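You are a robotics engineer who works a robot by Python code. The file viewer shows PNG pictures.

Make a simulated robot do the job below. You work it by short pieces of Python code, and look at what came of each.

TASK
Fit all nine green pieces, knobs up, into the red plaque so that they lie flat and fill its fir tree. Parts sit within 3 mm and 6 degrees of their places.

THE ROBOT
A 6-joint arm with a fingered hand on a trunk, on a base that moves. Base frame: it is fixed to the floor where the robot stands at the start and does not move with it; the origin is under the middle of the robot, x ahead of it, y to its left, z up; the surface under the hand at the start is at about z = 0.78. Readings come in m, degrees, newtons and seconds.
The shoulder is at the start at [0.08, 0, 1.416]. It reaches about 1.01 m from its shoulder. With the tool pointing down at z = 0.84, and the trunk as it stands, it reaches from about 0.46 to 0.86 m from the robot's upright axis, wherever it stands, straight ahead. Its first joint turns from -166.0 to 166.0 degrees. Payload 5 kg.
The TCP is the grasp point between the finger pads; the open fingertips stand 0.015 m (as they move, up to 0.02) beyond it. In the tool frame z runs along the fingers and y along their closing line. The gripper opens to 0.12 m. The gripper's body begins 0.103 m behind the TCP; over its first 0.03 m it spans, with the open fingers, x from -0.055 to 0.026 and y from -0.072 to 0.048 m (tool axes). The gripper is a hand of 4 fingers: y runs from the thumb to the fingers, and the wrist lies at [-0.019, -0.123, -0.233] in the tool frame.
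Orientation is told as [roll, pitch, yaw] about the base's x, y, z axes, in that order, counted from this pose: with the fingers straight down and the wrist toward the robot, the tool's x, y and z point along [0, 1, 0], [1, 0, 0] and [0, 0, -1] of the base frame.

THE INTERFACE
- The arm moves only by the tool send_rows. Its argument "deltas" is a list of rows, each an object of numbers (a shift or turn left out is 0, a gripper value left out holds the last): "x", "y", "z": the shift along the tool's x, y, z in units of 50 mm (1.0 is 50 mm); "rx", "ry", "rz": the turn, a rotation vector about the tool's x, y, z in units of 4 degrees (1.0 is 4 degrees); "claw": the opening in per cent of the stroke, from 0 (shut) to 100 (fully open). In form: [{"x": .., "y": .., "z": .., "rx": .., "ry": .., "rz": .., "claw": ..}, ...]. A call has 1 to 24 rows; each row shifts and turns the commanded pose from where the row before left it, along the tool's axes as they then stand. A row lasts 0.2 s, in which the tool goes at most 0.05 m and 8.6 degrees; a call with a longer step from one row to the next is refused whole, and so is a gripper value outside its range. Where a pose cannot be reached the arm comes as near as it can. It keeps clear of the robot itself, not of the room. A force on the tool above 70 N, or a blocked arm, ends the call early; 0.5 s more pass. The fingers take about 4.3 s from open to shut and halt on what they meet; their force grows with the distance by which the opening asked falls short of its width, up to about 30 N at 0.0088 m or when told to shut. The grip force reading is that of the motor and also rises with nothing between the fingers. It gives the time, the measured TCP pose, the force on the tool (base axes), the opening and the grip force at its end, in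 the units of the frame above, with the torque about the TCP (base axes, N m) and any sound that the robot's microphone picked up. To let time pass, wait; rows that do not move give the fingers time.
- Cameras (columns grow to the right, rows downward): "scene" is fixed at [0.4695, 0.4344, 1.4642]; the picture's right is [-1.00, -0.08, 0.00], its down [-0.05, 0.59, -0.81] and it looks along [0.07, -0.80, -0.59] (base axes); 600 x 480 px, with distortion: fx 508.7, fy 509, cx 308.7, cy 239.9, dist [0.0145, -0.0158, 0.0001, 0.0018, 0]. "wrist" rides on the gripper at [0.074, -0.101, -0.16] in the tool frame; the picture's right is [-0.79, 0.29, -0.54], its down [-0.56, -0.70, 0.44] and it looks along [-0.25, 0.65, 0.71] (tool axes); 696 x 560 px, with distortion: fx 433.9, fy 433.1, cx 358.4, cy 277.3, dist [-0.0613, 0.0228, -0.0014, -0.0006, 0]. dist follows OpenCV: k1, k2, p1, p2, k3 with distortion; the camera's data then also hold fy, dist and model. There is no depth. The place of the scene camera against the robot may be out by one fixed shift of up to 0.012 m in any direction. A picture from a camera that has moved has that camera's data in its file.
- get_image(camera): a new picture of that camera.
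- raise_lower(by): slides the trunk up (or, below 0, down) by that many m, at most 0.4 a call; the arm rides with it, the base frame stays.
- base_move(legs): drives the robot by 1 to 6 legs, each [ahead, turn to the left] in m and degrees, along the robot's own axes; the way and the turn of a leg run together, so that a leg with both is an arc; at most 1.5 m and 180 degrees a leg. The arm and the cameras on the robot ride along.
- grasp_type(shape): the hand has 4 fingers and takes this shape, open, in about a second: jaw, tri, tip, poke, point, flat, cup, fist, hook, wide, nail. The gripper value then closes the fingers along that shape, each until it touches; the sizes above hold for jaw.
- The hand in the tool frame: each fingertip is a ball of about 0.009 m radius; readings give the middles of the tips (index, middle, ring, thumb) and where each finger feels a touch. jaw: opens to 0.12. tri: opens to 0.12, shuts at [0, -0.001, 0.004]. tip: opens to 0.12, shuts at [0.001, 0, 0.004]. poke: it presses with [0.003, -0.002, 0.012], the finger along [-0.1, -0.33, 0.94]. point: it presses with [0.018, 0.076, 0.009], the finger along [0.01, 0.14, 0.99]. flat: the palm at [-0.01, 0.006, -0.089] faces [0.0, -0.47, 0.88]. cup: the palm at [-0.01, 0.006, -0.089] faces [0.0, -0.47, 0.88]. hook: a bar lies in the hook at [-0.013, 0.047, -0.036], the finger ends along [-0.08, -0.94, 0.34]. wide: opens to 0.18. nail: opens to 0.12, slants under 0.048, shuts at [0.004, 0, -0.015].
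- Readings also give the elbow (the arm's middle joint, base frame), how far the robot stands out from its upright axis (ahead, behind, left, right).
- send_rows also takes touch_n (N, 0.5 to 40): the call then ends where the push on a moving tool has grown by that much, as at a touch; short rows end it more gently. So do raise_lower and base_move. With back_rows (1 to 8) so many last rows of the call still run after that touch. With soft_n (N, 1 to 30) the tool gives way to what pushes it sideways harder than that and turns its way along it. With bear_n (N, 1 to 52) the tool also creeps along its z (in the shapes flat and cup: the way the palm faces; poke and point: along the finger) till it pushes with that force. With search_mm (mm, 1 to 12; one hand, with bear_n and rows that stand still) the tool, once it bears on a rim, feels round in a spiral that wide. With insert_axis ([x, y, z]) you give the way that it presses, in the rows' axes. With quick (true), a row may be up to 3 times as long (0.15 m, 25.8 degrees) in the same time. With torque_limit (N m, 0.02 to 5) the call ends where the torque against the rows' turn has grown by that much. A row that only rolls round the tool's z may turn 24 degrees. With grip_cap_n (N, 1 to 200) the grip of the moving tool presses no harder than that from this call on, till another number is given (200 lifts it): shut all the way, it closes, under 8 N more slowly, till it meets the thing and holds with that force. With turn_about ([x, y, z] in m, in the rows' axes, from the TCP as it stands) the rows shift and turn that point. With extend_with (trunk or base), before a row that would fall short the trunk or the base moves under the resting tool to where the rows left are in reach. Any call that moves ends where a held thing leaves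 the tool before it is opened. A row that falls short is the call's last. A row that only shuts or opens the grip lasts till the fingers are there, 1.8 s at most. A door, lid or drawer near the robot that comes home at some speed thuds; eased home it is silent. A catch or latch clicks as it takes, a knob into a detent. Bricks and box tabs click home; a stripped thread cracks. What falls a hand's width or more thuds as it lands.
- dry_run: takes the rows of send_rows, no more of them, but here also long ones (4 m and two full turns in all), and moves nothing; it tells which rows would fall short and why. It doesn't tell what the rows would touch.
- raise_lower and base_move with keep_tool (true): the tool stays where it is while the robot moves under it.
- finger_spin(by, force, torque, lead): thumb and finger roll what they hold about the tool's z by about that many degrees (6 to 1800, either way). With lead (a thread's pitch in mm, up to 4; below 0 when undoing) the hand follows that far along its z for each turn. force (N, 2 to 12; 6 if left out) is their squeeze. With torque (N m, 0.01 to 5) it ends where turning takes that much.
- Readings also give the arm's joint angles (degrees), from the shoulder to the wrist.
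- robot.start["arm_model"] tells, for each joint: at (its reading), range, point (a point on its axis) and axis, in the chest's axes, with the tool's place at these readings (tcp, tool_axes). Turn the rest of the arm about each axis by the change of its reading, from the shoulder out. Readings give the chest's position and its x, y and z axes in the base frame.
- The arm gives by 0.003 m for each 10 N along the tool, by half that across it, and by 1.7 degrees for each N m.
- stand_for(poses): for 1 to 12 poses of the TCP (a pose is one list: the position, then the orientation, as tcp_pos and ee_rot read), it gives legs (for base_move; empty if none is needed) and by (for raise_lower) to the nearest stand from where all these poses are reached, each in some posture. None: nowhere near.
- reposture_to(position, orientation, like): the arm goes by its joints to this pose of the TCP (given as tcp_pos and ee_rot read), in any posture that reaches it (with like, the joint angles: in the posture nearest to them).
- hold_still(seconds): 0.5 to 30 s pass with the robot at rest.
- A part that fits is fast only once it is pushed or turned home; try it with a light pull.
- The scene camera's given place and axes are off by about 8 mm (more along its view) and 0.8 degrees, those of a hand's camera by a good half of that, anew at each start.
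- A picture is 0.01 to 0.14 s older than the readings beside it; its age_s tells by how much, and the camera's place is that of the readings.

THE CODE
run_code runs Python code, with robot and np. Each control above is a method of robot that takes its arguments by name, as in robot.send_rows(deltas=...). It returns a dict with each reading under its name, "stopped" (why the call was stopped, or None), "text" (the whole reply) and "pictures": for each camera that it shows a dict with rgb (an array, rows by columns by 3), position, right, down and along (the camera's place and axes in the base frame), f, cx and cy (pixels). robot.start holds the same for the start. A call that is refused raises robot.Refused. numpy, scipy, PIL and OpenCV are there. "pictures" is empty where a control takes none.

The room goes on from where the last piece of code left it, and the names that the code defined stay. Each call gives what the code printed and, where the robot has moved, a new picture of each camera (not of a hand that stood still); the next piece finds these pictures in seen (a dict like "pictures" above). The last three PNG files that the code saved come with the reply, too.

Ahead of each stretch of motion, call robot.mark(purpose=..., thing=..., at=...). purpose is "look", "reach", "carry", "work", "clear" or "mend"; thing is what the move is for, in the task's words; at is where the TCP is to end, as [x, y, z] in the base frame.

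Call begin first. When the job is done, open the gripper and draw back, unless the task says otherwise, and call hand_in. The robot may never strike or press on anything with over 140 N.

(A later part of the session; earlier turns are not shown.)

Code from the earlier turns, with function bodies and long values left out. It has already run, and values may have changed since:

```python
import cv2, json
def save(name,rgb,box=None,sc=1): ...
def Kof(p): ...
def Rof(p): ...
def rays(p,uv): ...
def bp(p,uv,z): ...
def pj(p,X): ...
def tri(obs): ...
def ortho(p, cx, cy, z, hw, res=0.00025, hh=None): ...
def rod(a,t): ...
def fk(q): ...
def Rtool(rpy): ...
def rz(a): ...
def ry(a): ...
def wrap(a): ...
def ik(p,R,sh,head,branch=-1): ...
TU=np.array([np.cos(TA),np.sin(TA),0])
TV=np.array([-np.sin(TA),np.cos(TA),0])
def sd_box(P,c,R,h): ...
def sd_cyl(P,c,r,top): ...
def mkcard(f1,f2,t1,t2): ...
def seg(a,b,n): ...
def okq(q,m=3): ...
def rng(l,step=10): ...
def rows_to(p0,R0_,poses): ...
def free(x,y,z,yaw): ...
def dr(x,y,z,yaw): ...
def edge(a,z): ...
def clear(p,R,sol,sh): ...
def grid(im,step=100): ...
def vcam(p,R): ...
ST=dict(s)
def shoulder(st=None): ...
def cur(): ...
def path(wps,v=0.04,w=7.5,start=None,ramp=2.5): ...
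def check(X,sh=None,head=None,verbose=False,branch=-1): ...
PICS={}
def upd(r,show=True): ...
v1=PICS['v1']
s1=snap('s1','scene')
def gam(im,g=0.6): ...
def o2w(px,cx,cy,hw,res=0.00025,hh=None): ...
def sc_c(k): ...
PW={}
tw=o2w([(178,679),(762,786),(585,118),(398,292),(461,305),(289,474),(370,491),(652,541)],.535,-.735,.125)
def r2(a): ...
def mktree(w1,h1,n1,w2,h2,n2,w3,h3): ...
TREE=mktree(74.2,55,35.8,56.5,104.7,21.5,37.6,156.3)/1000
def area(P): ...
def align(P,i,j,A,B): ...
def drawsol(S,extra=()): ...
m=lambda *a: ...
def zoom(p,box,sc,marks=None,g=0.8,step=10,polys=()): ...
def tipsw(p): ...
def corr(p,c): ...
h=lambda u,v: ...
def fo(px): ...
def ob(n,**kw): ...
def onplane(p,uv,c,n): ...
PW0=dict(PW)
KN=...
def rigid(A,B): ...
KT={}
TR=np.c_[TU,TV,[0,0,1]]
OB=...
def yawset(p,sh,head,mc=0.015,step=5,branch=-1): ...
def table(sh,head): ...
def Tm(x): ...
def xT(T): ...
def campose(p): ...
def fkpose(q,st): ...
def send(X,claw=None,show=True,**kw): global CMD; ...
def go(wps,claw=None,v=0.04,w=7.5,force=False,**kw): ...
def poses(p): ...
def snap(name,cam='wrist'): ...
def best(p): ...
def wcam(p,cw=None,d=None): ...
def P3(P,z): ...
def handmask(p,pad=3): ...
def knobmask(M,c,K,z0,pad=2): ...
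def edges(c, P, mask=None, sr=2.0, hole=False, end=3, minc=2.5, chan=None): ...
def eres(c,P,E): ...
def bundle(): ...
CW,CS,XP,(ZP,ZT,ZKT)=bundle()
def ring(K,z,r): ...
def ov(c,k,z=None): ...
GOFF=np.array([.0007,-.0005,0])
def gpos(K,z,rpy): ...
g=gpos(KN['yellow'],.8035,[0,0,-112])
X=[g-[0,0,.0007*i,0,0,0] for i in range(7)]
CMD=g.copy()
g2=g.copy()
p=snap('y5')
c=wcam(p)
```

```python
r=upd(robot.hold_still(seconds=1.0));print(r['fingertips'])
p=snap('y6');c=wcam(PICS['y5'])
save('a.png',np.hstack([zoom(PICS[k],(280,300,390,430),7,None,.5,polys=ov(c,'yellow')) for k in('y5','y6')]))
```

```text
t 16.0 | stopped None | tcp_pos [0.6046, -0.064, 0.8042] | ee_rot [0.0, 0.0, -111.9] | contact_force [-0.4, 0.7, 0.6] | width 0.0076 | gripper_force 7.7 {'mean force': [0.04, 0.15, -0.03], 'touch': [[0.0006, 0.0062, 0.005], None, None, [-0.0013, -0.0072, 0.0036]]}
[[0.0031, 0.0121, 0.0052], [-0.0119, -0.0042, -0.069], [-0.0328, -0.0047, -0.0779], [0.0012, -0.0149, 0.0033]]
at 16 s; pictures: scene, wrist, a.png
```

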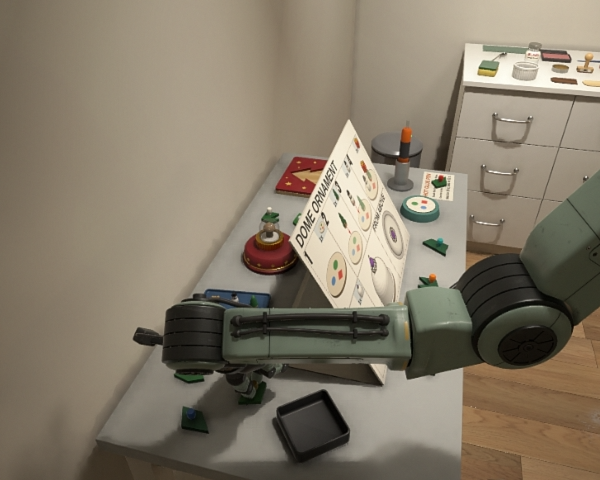

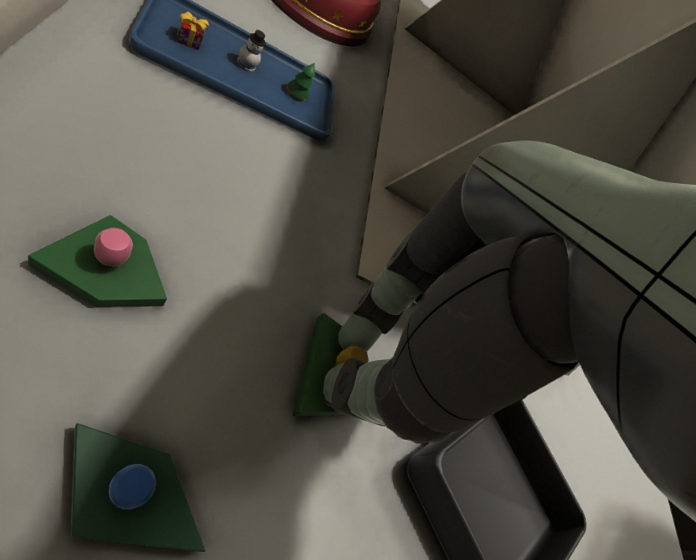

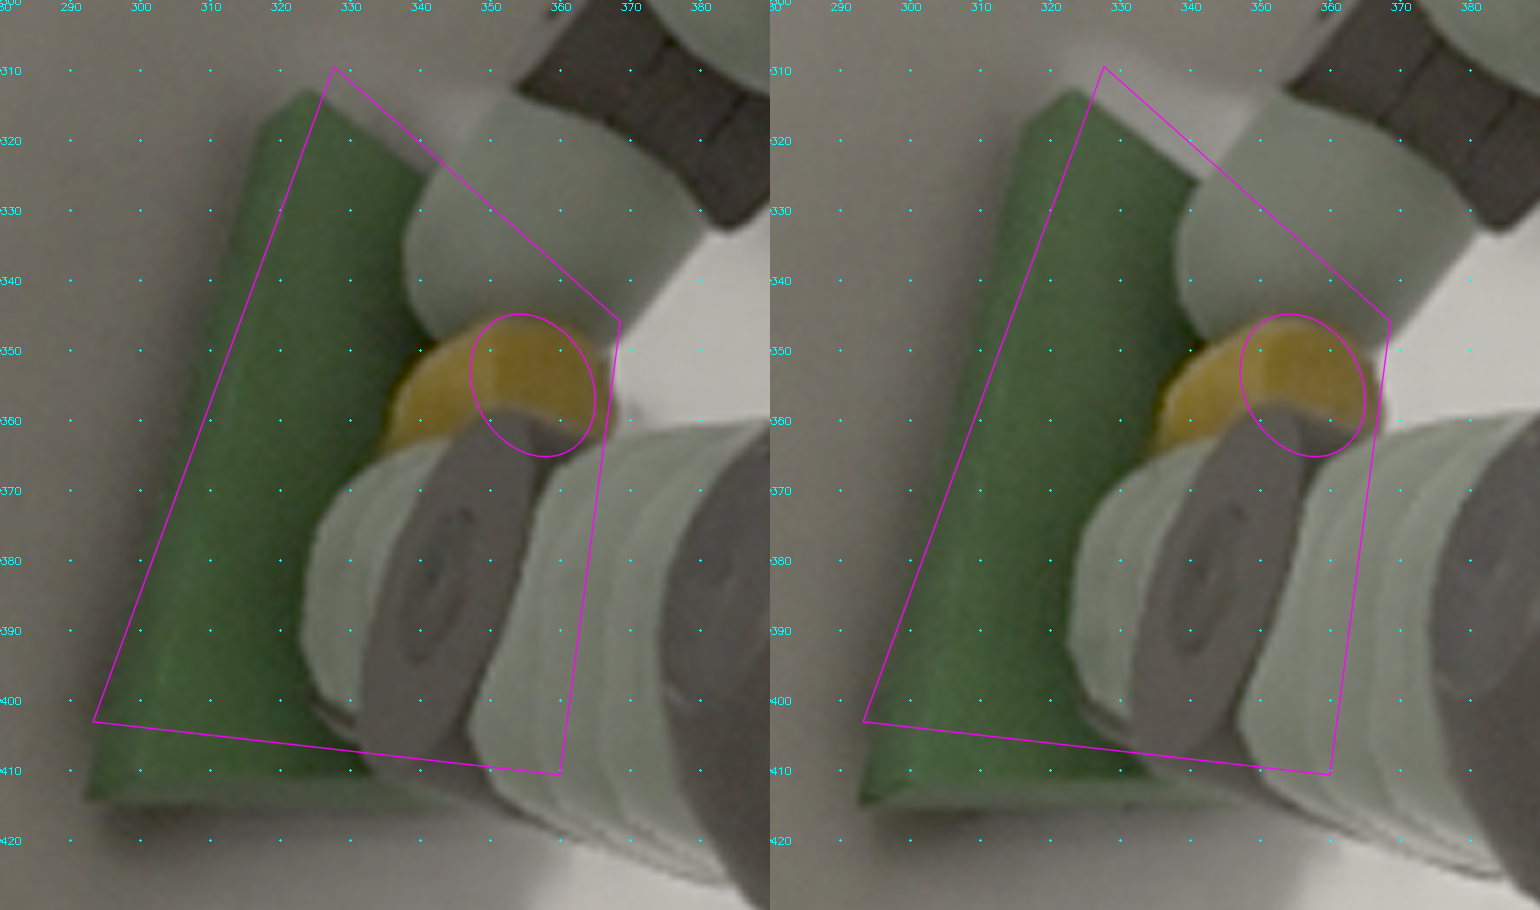

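```python
def uv(u,v,z=0): return u*TU+v*TV+np.array([0,0,z])
LEGS=[uv(.326,.13),uv(.326,-.717)]
def basesim(legs,st=None):
    x,y,hd=(ST['robot x, y, heading'] if st is None else st);out=[];mc=9
    a=np.radians(np.arange(0,360,3));O=np.vstack([np.c_[np.cos(a),np.sin(a)]*.298,[(i,j) for i in np.linspace(-.08,.08,9) for j in(-.338,.338)]])
    for d,t in legs:
        for _ in range(40):
            x+=d/40*np.cos(np.radians(hd+t/80));y+=d/40*np.sin(np.radians(hd+t/80));hd+=t/40;out.append((x,y,hd))
            P=P3(O@r2(hd).T+[x,y],0);mc=min(mc,*[sd_box(P,l,TR,np.array([.021,.021,1])).min() for l in LEGS])
    print('base end',np.round(out[-1],3),'leg clearance',round(mc,3));return np.array(out)
def shof(b,z): return np.array([b[0]+.08*np.cos(np.radians(b[2])),b[1]+.08*np.sin(np.radians(b[2])),z])
Bp=basesim([[-.09,-72],[.5,0]])
PK=np.r_[uv(.66,-.33,1.115),0,0,-15]
X=path([[.606,-.063,.835,0,0,-112],[0.64,-0.025,0.93,0,0,-75],[.67,-.02,1.06,0,0,-40],[.66,-.14,1.115,0,0,-25],PK],start=CMD);check(X)
for b in Bp[9::10]: check([PK],shof(b,1.416),b[2])
b=Bp[-1];shR=shof(b,1.416)
Vn=wcam(v1,d=v1['d']);tw2=bp(Vn,pj(v1,np.c_[tw,[.795]*8]),ZP)[:,:2];TO=(tw2[0]+tw2[1])/2;d=tw2[2]-TO;TANG=np.degrees(np.arctan2(d[1],d[0]));print(TO,TANG,(tw2-TO)@r2(TANG)*1000)
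KG={k:TO+r2(TANG)@v for k,v in KT.items()}
X=path([np.r_[uv(.66,-.56,1.10),0,0,5],np.r_[uv(.64,-.63,.96),0,0,35],[*KG['yellow'],.84,0,0,70]],start=PK);check(X,shR,b[2],True)
table(shR,b[2])
```

```text
base end [  0.085  -0.427 -72.1  ] leg clearance 0.028
rows 24 clear (0.034, 'bin', 0) limits ok True qmin [ -10.   23.    0.   67.  -39. -114.  -23.] qmax [  48.   42.    0.  114.   19. -101.  111.]
rows 1 clear (0.088, 'wall', 0) limits ok True qmin [ 26.  43.   0.  90.  17. -99. -21.] qmax [ 26.  43.   0.  90.  17. -99. -21.]
rows 1 clear (0.088, 'wall', 0) limits ok True qmin [  5.  45.   0.  87.  16. -97. -20.] qmax [  5.  45.   0.  87.  16. -97. -20.]
rows 1 clear (0.088, 'wall', 0) limits ok True qmin [-15.  48.   0.  80.  14. -93. -19.] qmax [-15.  48.   0.  80.  14. -93. -19.]
rows 1 clear (0.088, 'wall', 0) limits ok True qmin [-34.  52.   0.  71.  14. -88. -19.] qmax [-34.  52.   0.  71.  14. -88. -19.]
rows 1 clear (0.088, 'wall', 0) limits ok True qmin [ -42.   40.    0.   97.    9. -101.  -11.] qmax [ -42.   40.    0.   97.    9. -101.  -11.]
rows 1 clear (0.088, 'wall', 0) limits ok True qmin [ -52.   31.    0.  115.    3. -109.   -3.] qmax [ -52.   31.    0.  115.    3. -109.   -3.]
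rows 1 clear (0.088, 'wall', 0) limits ok False qmin [ -66.   25.    0.  127.   -6. -116.    5.] qmax [ -66.   25.    0.  127.   -6. -116.    5.]
rows 1 clear (0.082, 'card', 0) limits ok False qmin [ -84.   23.    0.  133.  -18. -120.   13.] qmax [ -84.   23.    0.  133.  -18. -120.   13.]
[ 0.4712 -0.725 ] -10.605147331720497 [[ -0.2049  74.1214]
 [  0.2049 -74.1214]
 [155.7856  -0.    ]
 [104.6184  37.8973]
 [104.3165  21.8479]
 [ 55.0681  56.2912]
 [ 54.6033  35.6455]
 [ 55.235  -35.8534]]
0 [  0.5913  -0.4512   1.115    0.       0.     -14.7292] [ -82.   22.    0.  134.  -17. -120.   12.] 0.081 card
1 [  0.5878  -0.4783   1.1147   0.       0.     -13.8575] [ -78.   22.    0.  135.  -14. -120.    9.] 0.079 card
2 [  0.5826  -0.517    1.1139   0.       0.     -12.0006] [ -71.   21.    0.  136.   -8. -120.    5.] 0.077 card
3 [ 0.5767 -0.5556  1.1123  0.      0.     -9.3529] [ -64.   20.    0.  137.   -1. -120.    0.] 0.079 card
4 [ 0.57   -0.594   1.1098  0.      0.     -5.7772] [ -56.   20.    0.  136.    7. -119.   -5.] 0.083 wall
5 [ 0.5621 -0.632   1.1058  0.      0.     -1.0005] [ -48.   21.    0.  134.   16. -119.  -11.] 0.081 wall
6 [ 0.5519 -0.6687  1.0992  0.      0.      5.5697] [ -41.   21.    0.  131.   24. -119.  -19.] 0.081 wall
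7 [ 0.5431 -0.6943  1.0729  0.      0.     12.7218] [ -35.   20.    0.  126.   31. -116.  -28.] 0.083 wall
8 [ 0.5362 -0.7117  1.0387  0.      0.     19.3576] [ -32.   18.    0.  121.   34. -114.  -38.] 0.083 glue
9 [ 0.5295 -0.7243  1.0023  0.      0.     26.1117] [ -30.   17.    0.  115.   37. -112.  -48.] 0.071 glue
10 [ 0.5225 -0.7313  0.9667  0.      0.     33.3884] [ -28.   16.    0.  110.   39. -111.  -58.] 0.061 glue
11 [ 0.5152 -0.7316  0.9377  0.      0.     40.7106] [ -27.   15.    0.  105.   40. -111.  -68.] 0.054 glue
12 [ 0.5081 -0.7315  0.9105  0.      0.     48.033 ] [ -27.   15.    0.  100.   40. -112.  -76.] 0.044 glue
13 [ 0.5012 -0.7315  0.885   0.      0.     55.3553] [ -27.   16.    0.   95.   40. -113.  -85.] 0.032 glue
14 [ 0.4944 -0.7314  0.8614  0.      0.     62.6777] [ -27.   16.    0.   90.   39. -114.  -94.] 0.022 glue
15 [ 0.4898 -0.7313  0.8462  0.      0.     67.8033] [ -27.   17.    0.   86.   38. -114. -100.] 0.016 glue
16 [ 0.4879 -0.7313  0.84    0.      0.     70.    ] [ -27.   17.    0.   85.   37. -114. -103.] 0.014 glue
rows 17 clear (0.014, 'glue', 16) limits ok False qmin [ -82.   15.    0.   85.  -17. -120. -103.] qmax [ -27.   22.    0.  137.   40. -111.   12.]
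  pink    pick -                                  place -70..10 65..90                     both(place) -
  blue    pick -                                  place -130..5                            both(place) -
  yellow  pick -                                  place -90..10                            both(place) -
  purple  pick 130..140                           place -80..0 80..80                      both(place) -
  red     pick -120..20                           place -60..-50 -30..20                   both(place) -
  orange  pick 20..125                            place -135..-10                          both(place) -80..-10
  teal    pick -10..90                            place -70..10 45..85                     both(place) -15..10 45..85
  white   pick -                                  place -60..15 80..80                     both(place) -
  grey    pick 55..100                            place -100..-10 65..100                  both(place) -
at 16 s; pictures: none, as the robot has not moved
```

```python
sh,hd=shoulder()
for dz in (.03,.06,.09): check([CMD+[0,0,dz,0,0,0]],sh+[0,0,dz],hd)
H=1.506
st=CMD+[0,0,.09,0,0,0]
X=path([[0.645,-0.02,0.96,0,0,-80],[.67,-.02,1.07,0,0,-45],[.66,-.14,1.115,0,0,-25],PK],start=st);check(X,sh+[0,0,.09],hd)
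for b in Bp[39::20]: check([PK],shof(b,H),b[2])
shR=shof(b,H)
X=path([np.r_[uv(.66,-.56,1.10),0,0,5],np.r_[uv(.64,-.63,.96),0,0,45],[*KG['yellow'],.84,0,0,70],[*KG['yellow'],.813,0,0,70]],start=PK);check(X,shR,b[2])
table(shR,b[2]);table(sh+[0,0,.09],hd)
```

```text
rows 1 clear (0.038, 'bin', 0) limits ok True qmin [  -6.   26.    0.   65.  -34. -108.  112.] qmax [  -6.   26.    0.   65.  -34. -108.  112.]
rows 1 clear (0.036, 'card', 0) limits ok True qmin [  -6.   26.    0.   65.  -34. -108.  112.] qmax [  -6.   26.    0.   65.  -34. -108.  112.]
rows 1 clear (0.027, 'card', 0) limits ok True qmin [  -6.   26.    0.   65.  -34. -108.  112.] qmax [  -6.   26.    0.   65.  -34. -108.  112.]
rows 23 clear (0.031, 'card', 0) limits ok True qmin [ -11.   22.    0.   66.  -38. -107.  -27.] qmax [ 48.  36.   0. 110.  19. -90. 110.]
rows 1 clear (0.088, 'wall', 0) limits ok True qmin [-34.  46.   0.  66.  14. -78. -21.] qmax [-34.  46.   0.  66.  14. -78. -21.]
rows 1 clear (0.088, 'wall', 0) limits ok True qmin [-52.  22.   0. 111.   3. -96.  -4.] qmax [-52.  22.   0. 111.   3. -96.  -4.]
rows 1 clear (0.088, 'wall', 0) limits ok True qmin [ -84.   11.    0.  128.  -16. -105.   18.] qmax [ -84.   11.    0.  128.  -16. -105.   18.]
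rows 18 clear (0.053, 'glue', 17) limits ok True qmin [ -82.    9.    0.   63.  -15. -106. -115.] qmax [-27.  19.   0. 132.  38. -98.  16.]
  pink    pick -                                  place -70..95                            both(place) -
  blue    pick -                                  place -180..5 35..130 165..175           both(place) -
  yellow  pick -                                  place -180..-135 -95..20 50..135 170..175 both(place) -
  purple  pick 130..140                           place -140..-140 -80..115                both(place) 115..115
  red     pick -120..35                           place -165..-165 -60..-50 -30..40 60..140 both(place) -165..-165 105..140
  orange  pick 20..140                            place -165..105                          both(place) -80..40
  teal    pick -90..-85 -10..125                  place -70..70                            both(place) -15..70
  white   pick -                                  place -165..-155 -60..130                both(place) -
  grey    pick 55..110                            place -105..80                           both(place) -
  pink    pick -70..-30                           place -                                  both(place) -
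  blue    pick -80..10                            place -                                  both(place) -
  yellow  pick -125..-80                          place -                                  both(place) -
  purple  pick -15..25                            place -                                  both(place) -
  red     pick -                                  place -                                  both(place) -
  orange  pick -125..100                          place -                                  both(place) -
  teal    pick -180..-175 -130..45 160..175       place -                                  both(place) -
  white   pick -                                  place -                                  both(place) -
  grey    pick -                                  place -                                  both(place) -
at 16 s; pictures: none, as the robot has not moved
```

```python
robot.mark(purpose='carry',thing='green piece with the yellow knob',at=[float(KG['yellow'][0]),float(KG['yellow'][1]),0.813])
r=upd(robot.raise_lower(by=0.09));print(r['fingertips'],r['chest position']);CMD[2]+=.09
p=snap('y7');poses(p)
save('a.png',np.hstack([zoom(PICS[k],(280,300,390,430),7,None,.5,polys=ov(c,'yellow')) for k in('y6','y7')]))
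```

```text
t 17.6 | stopped None | tcp_pos [0.6049, -0.0632, 0.8956] | ee_rot [0.1, 0.0, -111.9] | contact_force [-0.2, 0.1, -0.4] | width 0.0091 | gripper_force 7.7 {'touch': [[0.0014, 0.0063, 0.0054], None, None, [-0.0006, -0.007, 0.0035]]}
[[0.0011, 0.0125, 0.0051], [-0.0119, -0.0042, -0.069], [-0.0328, -0.0047, -0.0779], [0.0008, -0.0153, 0.0025]] [0.0005, 0.0001, 1.505]
 cmd [   0.6047   -0.0653    0.8944    0.        0.     -112.    ] 
 tcp [   0.6049   -0.0632    0.8956    0.1       0.     -111.9   ] 
 cam [   0.6042   -0.0653    0.8946    0.0921   -0.0904 -111.9272] 
 fk  [   0.6052   -0.0639    0.8932    0.0385   -0.0101 -112.007 ]
at 18 s; pictures: scene, wrist, a.png
```

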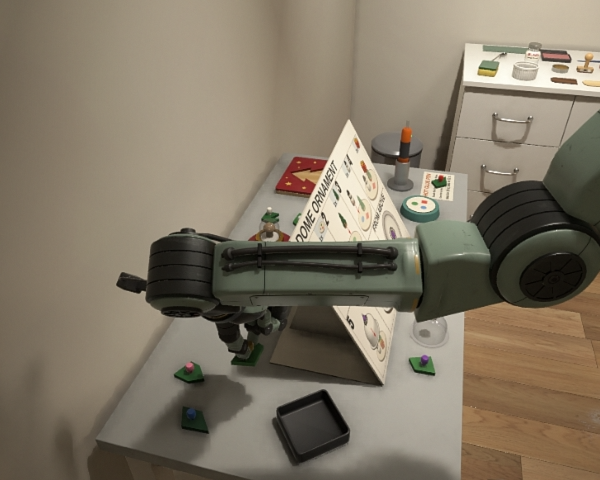

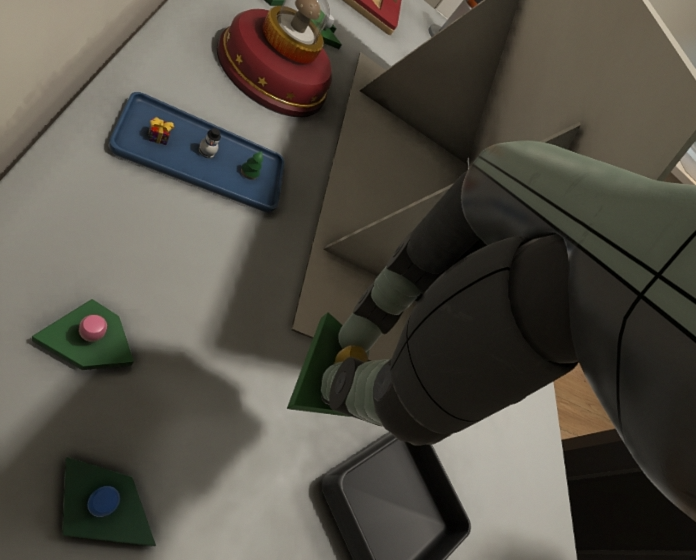

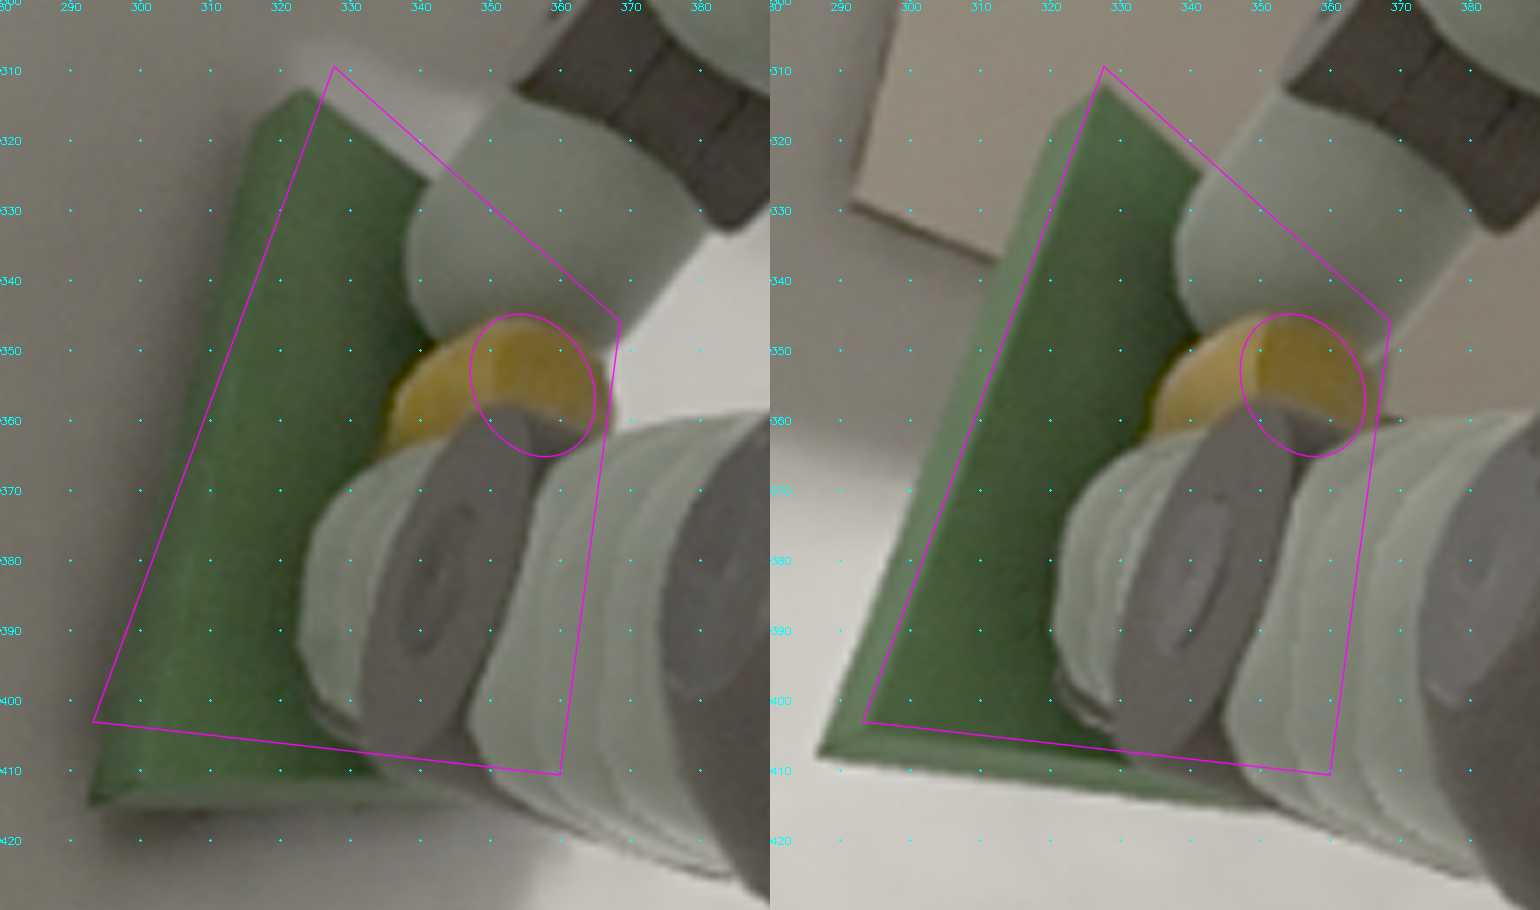

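```python
c7=wcam(PICS['y7'])
for z in (0,.1,.2): print(z,bp(c7,[(563,438),(615,430),(600,500),(690,555)],z))
save('a.png',zoom(PICS['y7'],(530,360,696,560),5,None,.4,20))
go([[0.645,-0.02,0.96,0,0,-80],[.67,-.02,1.07,0,0,-45],[.66,-.14,1.115,0,0,-25],PK])
p=snap('y8');poses(p)
save('b.png',np.hstack([zoom(PICS[k],(280,300,390,430),5,None,.5,polys=ov(c,'yellow')) for k in('y7','y8')]))
```

```text
0 [[-0.9624 -0.2835  0.    ]
 [-1.3928 -0.3453  0.    ]
 [-1.1133 -0.0549  0.    ]
 [-1.7137  0.1702  0.    ]]
0.1 [[-0.8036 -0.2559  0.1   ]
 [-1.1933 -0.3118  0.1   ]
 [-0.9402 -0.049   0.1   ]
 [-1.4838  0.1548  0.1   ]]
0.2 [[-0.6449 -0.2283  0.2   ]
 [-0.9938 -0.2784  0.2   ]
 [-0.7672 -0.043   0.2   ]
 [-1.2538  0.1394  0.2   ]]
rows 23 clear (0.031, 'card', 0) limits ok True qmin [ -11.   22.    0.   66.  -38. -107.  -27.] qmax [ 48.  36.   0. 110.  19. -90. 110.]
t 22.6 | stopped None | tcp_pos [0.5913, -0.439, 1.1155] | ee_rot [0.1, -0.1, -15.4] | contact_force [0.1, -0.1, 0.4] | width 0.0098 | gripper_force 7.8 {'touch': [[0.0014, 0.006, 0.0049], None, None, [0.0007, -0.0071, 0.0026]], "joints allow a turn about the tool's z of": [120.0, -80.0]}
 cmd [  0.5927  -0.4396   1.115    0.       0.     -15.    ] 
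 tcp [  0.5913  -0.439    1.1155   0.1     -0.1    -15.4   ] 
 cam [  0.5905  -0.4384   1.1153  -0.0668  -0.2206 -15.3643] 
 fk  [  0.5905  -0.4384   1.1144  -0.0064  -0.0906 -15.3894]
at 23 s; pictures: scene, wrist, a.png, b.png
```

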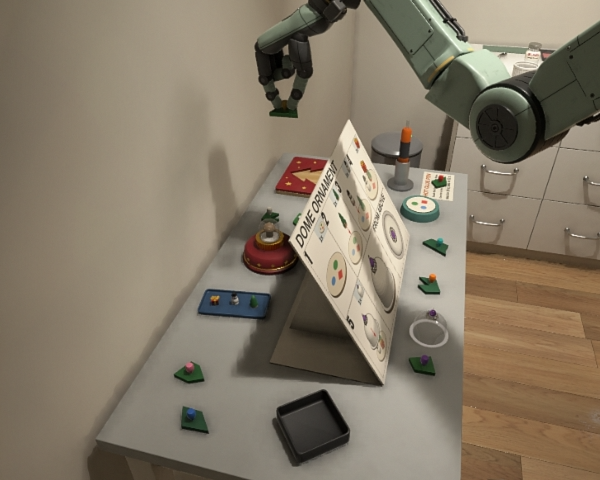

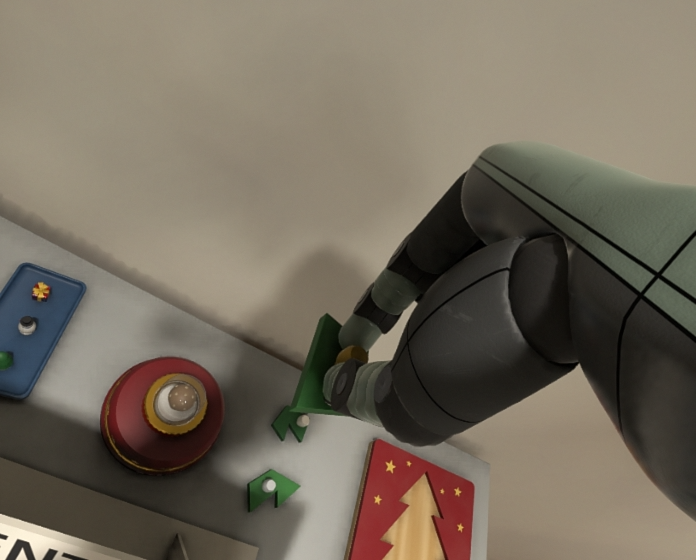

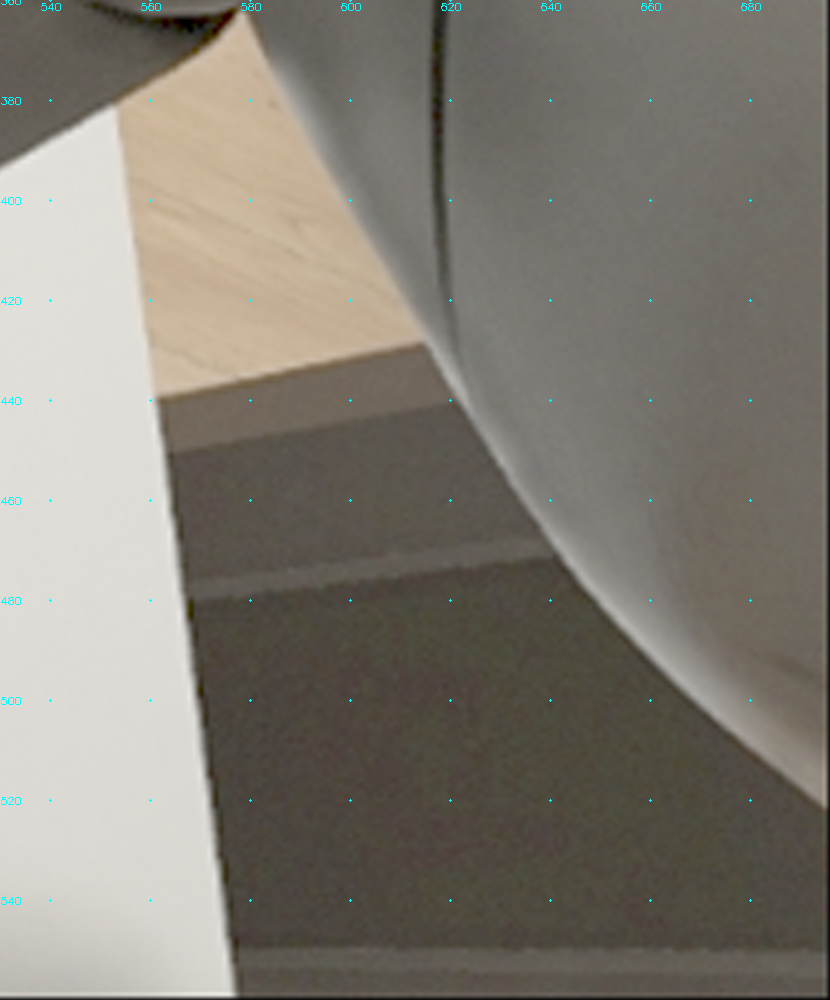

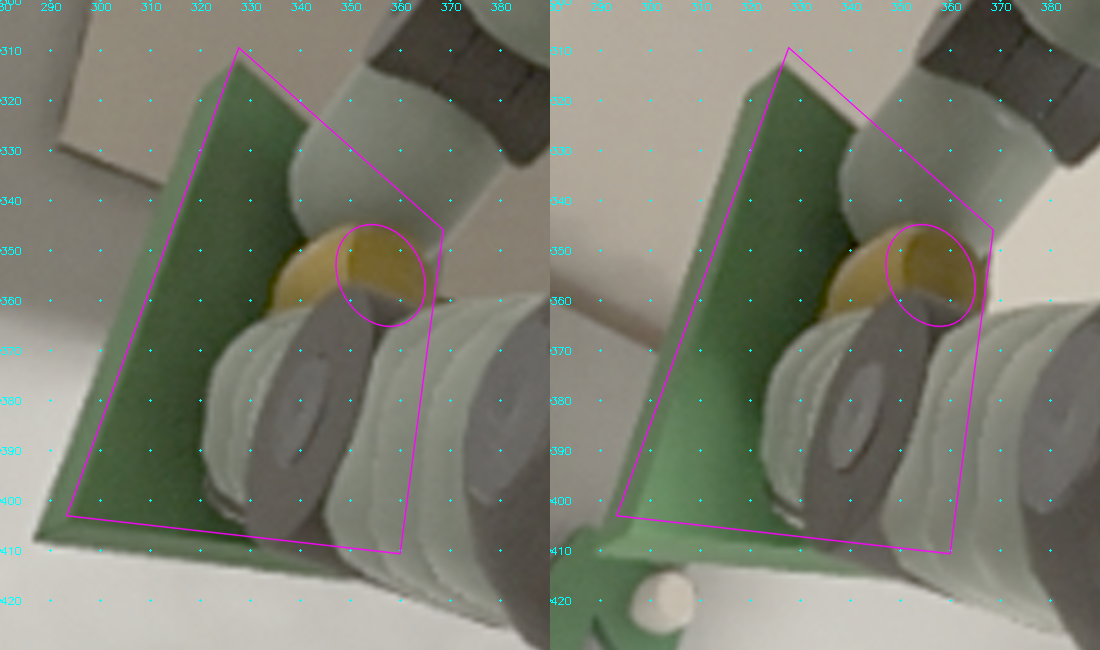

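```python
r=upd(robot.base_move(legs=[[-.09,-72],[.5,0]],keep_tool=True),'all')
p=snap('y9');poses(p)
save('b.png',np.hstack([zoom(PICS[k],(230,300,500,560),3,None,.6,20) for k in('y8','y9')]))
```

```text
t: 43.3
tcp_pos: [0.5931, -0.4549, 1.1148]
ee_rot: [0.2, 0.0, -15.5]
contact_force: [0.2, 0.1, -0.7]
torque: [0.03, 0.01, 0.04]
width: 0.0092
gripper_force: 8.2
shape: tip
fingertips: [[0.0011, 0.0125, 0.0051], [-0.0119, -0.0042, -0.069], [-0.0328, -0.0047, -0.0779], [0.0007, -0.0147, 0.0028]]
touch: [[0.0007, 0.0065, 0.005], -, -, [-0.0006, -0.0072, 0.0029]]
joint angles: [-83.6, 10.3, 0.0, 129.6, -16.5, -105.4, 17.9]
elbow: [0.2278, -0.4937, 1.1135]
trunk travel left (down, up): [-0.785, 0.055]
robot x, y, heading: [0.0912, -0.4398, -72.2]
stands out: [0.296, 0.296, 0.524, 0.338]
chest position: [0.0912, -0.4381, 1.507]
chest axes: [[0.3102, -0.9507, -0.0001], [0.9507, 0.3102, 0.0], [0.0001, -0.0001, 1.0]] {'touch': [[0.0007, 0.0065, 0.005], None, None, [-0.0006, -0.0072, 0.0029]]}
 cmd [  0.5927  -0.4396   1.115    0.       0.     -15.    ] 
 tcp [  0.5931  -0.4549   1.1148   0.2      0.     -15.5   ] 
 cam [  0.5922  -0.4558   1.1161   0.1924  -0.0357 -15.5181] 
 fk  [  0.5919  -0.4549   1.1155   0.1239   0.0087 -15.5516]
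at 43 s; pictures: scene, wrist, b.png
```

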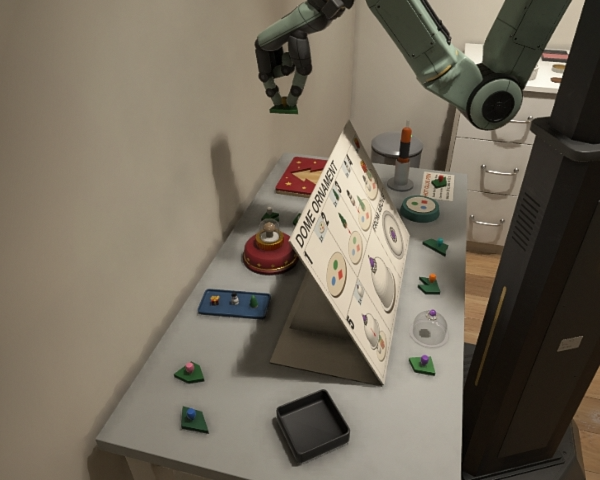

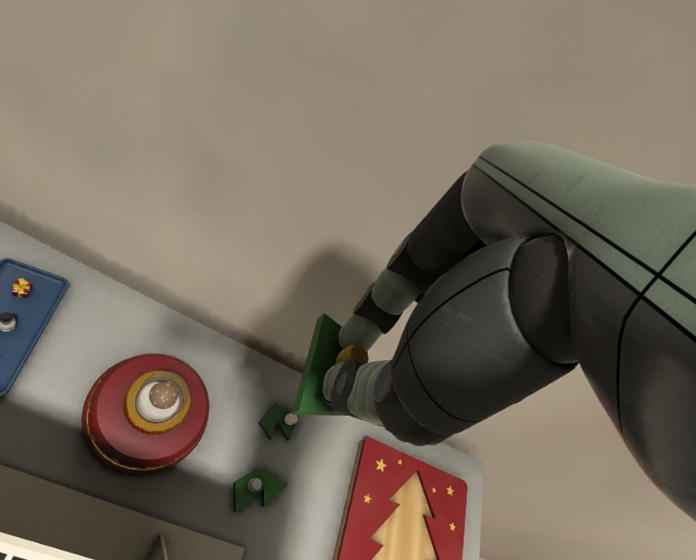

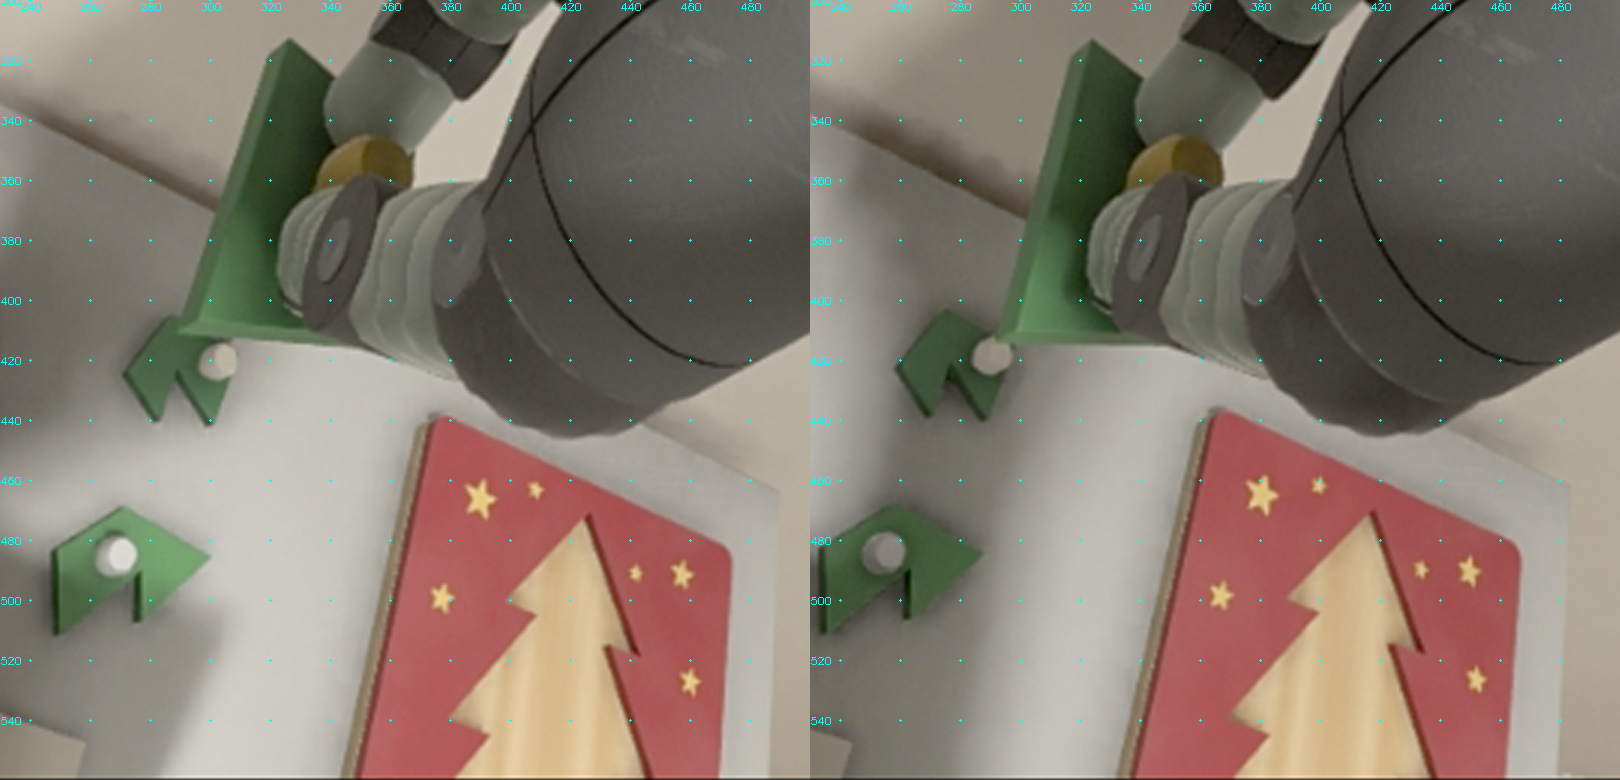

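```python
def resync(p):
    global CMD
    p.pop('cmd',None);p.pop('best',None);CMD=best(p);print('CMD',CMD)
resync(PICS['y9'])
STARS=np.array([XP[k] for k in('P_s1','P_s2','P_s3','P_s4','P_s5','P_sr')])
def starpos(c,X,mask=None):
    u=pj(c,X)[0];dep=(X-c['position'])@c['along'];R_=int(434*.0125/dep)+2
    for _ in range(3):
        x,y=int(round(u[0])),int(round(u[1]))
        if not(R_<x<695-R_ and R_<y<559-R_): return None
        if mask is not None and mask[y-R_+3:y+R_-2,x-R_+3:x+R_-2].any(): return None
        w=c['rgb'][y-R_:y+R_+1,x-R_:x+R_+1].astype(float);G=w[...,1];bg=np.median(G)
        n_,lab=cv2.connectedComponents((G>bg+.3*(G[R_-4:R_+5,R_-4:R_+5].max()-bg)).astype(np.uint8))
        yy,xx=np.mgrid[-R_:R_+1,-R_:R_+1];dd=np.where(lab>0,xx**2+yy**2,1e9);l=lab.ravel()[dd.argmin()]
        W_=np.clip(G-bg,0,None)*cv2.dilate((lab==l).astype(np.uint8),np.ones((3,3)))
        u=np.array([x+(W_*xx).sum()/W_.sum(),y+(W_*yy).sum()/W_.sum()])
    return u
for k in('y8','y9'):
    c_=wcam(PICS[k]);print(k,[np.round(starpos(c_,X_)-pj(c_,X_)[0],1) for X_ in STARS])
go([np.r_[uv(.66,-.56,1.10),0,0,5],np.r_[uv(.64,-.63,.96),0,0,45],[*KG['yellow'],.84,0,0,70]])
p=snap('y10');poses(p)
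def treeW(): return TO+TREE@r2(TANG).T
c_=wcam(p);save('a.png',zoom(p,(150,150,550,560),3,pj(c_,STARS),.6,20,polys=[pj(c_,P3(treeW(),ZP))]))
```

```text
CMD [  0.5924  -0.4552   1.1155   0.1721  -0.009  -15.5232]
y8 [array([-0.3, -0. ]), array([-0.4, -0.1]), array([-0. ,  0.1]), array([-0. ,  0.1]), array([-0.2, -0. ]), array([-0.7, -0.3])]
y9 [array([-0.1,  0.8]), array([-0.3,  0.6]), array([-0.2,  1. ]), array([0. , 0.8]), array([0.1, 0.9]), array([-0.6,  0.6])]
rows 17 clear (0.064, 'glue', 16) limits ok True qmin [ -82.    7.    0.   72.  -15. -105. -111.] qmax [ -28.   16.    0.  133.   38. -102.   16.]
t 47.4 | stopped None | tcp_pos [0.4861, -0.7328, 0.8413] | ee_rot [0.1, -0.1, 70.0] | contact_force [-0.2, -1.1, -0.5] | width 0.0092 | gripper_force 8.1 {'touch': [[0.001, 0.006, 0.005], None, None, [-0.0006, -0.0068, 0.003]], "joints allow a turn about the tool's z of": [230.0, -50.0]}
 cmd [ 0.4879 -0.7313  0.84    0.      0.     70.    ] 
 tcp [ 0.4861 -0.7328  0.8413  0.1    -0.1    70.    ] 
 cam [ 0.4874 -0.7327  0.8405  0.1369 -0.1343 70.0215] 
 fk  [ 0.486  -0.7318  0.8423  0.0351 -0.0557 70.0647]
at 47 s; pictures: scene, wrist, a.png
```

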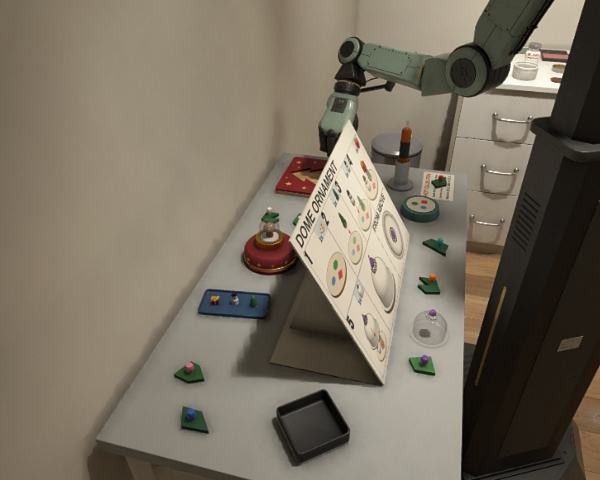

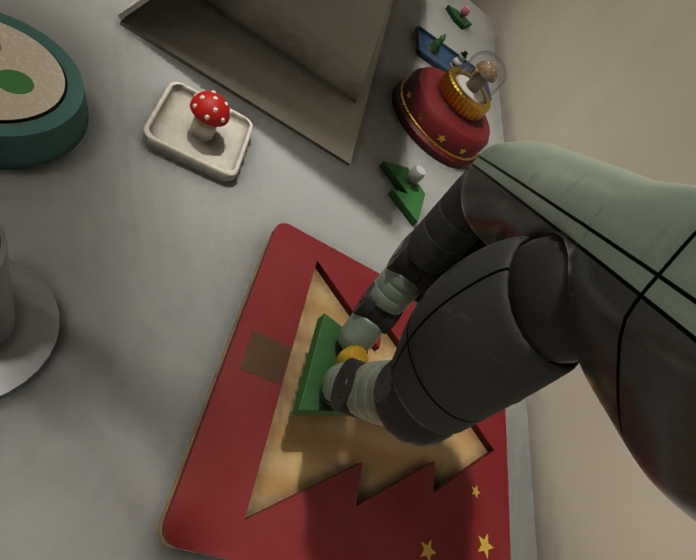

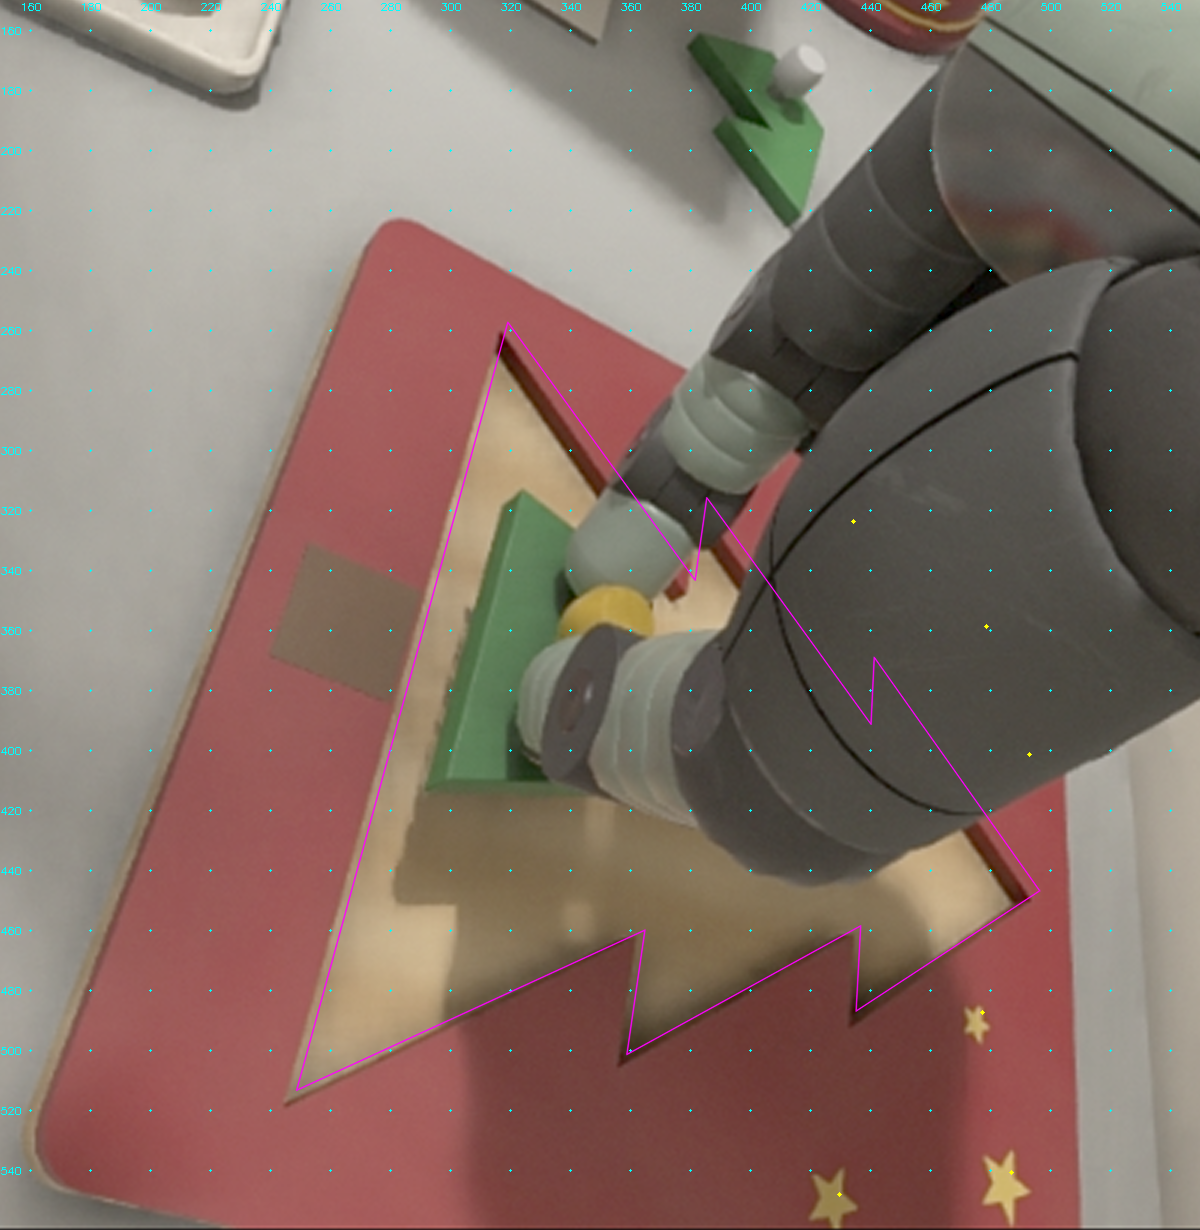

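```python
y10=PICS['y10'];c_=wcam(y10)
print('mush tray',bp(c_,[(172,81),(254,123),(232,180),(143,135)],.79),bp(c_,[(204,133)],.785))
mp=bp(c_,[(204,133)],.785)[0];OB['mush']=lambda P:np.minimum(sd_cyl(P,mp,.04,.792),sd_cyl(P,mp,.016,.82))
SN=('P_s1','P_s2','P_s3','P_s4','P_s5','P_sr')
for k in('v1','y8','y9'):
    c_=wcam(PICS[k],d=PICS[k].get('d'))
    for n_,X_ in zip(SN,STARS):
        if k=='v1' and n_=='P_sr': continue
        ob(n_,**{k:tuple(starpos(c_,X_))})
ob('P_s4',y10=tuple(starpos(wcam(y10),STARS[3])));ob('P_s5',y10=(485,545.3));ob('P_sr',y10=(427.5,550.3))
ob('P_br',y10=(244.5,518.5));ob('P_rn1',y10=(362,462));ob('P_tip',y10=(494,449.3));ob('P_bl',y10=(316.8,260.8),v1=fo((178,679)))
gv=pj(v1,P3(PW0['grey'],.787))
ob('T_grey1',v1=tuple(gv[1]),y10=(416.5,222));ob('T_grey0',v1=tuple(gv[0]),y10=(424.5,193.3));ob('T_grey2',v1=tuple(gv[2]),y10=(391.5,189));ob('T_grey4',v1=tuple(gv[4]),y10=(382.7,161))
CW,CS,XP,(ZP,ZT,ZKT)=bundle();S=corr(s1,CS);STARS=np.array([XP[k] for k in SN])
save('a.png',zoom(y10,(270,250,390,430),8,None,.7))
save('b.png',zoom(y10,(340,420,510,530),8,None,.7))
```

```text
mush tray [[ 0.3716 -0.5478  0.79  ]
 [ 0.4301 -0.5514  0.79  ]
 [ 0.4236 -0.6112  0.79  ]
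 [ 0.3677 -0.6039  0.79  ]] [[ 0.4003 -0.5763  0.785 ]]
s0 0.2639386594385312
v1 0.2187160997402797
w0 0.515617166358495
y1 0.3761541901839026
y10 0.2092959149283867
y2 0.17971374958696557
y8 0.06675315110734409
y9 0.04676434816207541
cost 61.964406954763255 368 cw [ 0.0015 -0.0026  0.0013 -0.0002  0.0046 -0.0029] cs [ 0.0037 -0.0025 -0.0032 -0.0091  0.0045  0.0045] z [0.7958 0.7868 0.8022] sd [0.0014 0.0015 0.0015 0.0004 0.0005 0.0008 0.0017 0.0019 0.0013 0.002
 0.0018 0.0014 0.0007 0.0006 0.0009]
v1 [ 0.      0.0002  0.0002 -0.0001 -0.0001  0.    ]
w0 [ 0.0003  0.0004 -0.0007 -0.0001  0.      0.0001]
y1 [-0.      0.      0.0008 -0.0003 -0.0001  0.0001]
y10 [ 0.0002  0.0003 -0.0006  0.0002  0.0001 -0.    ]
y2 [-0.      0.0002 -0.      0.0003 -0.     -0.0002]
y8 [-0.0003  0.0003 -0.0003 -0.0001 -0.0001  0.    ]
y9 [-0.0002 -0.0006  0.0006  0.0002 -0.      0.0001]
at 47 s; pictures: a.png, b.png
```

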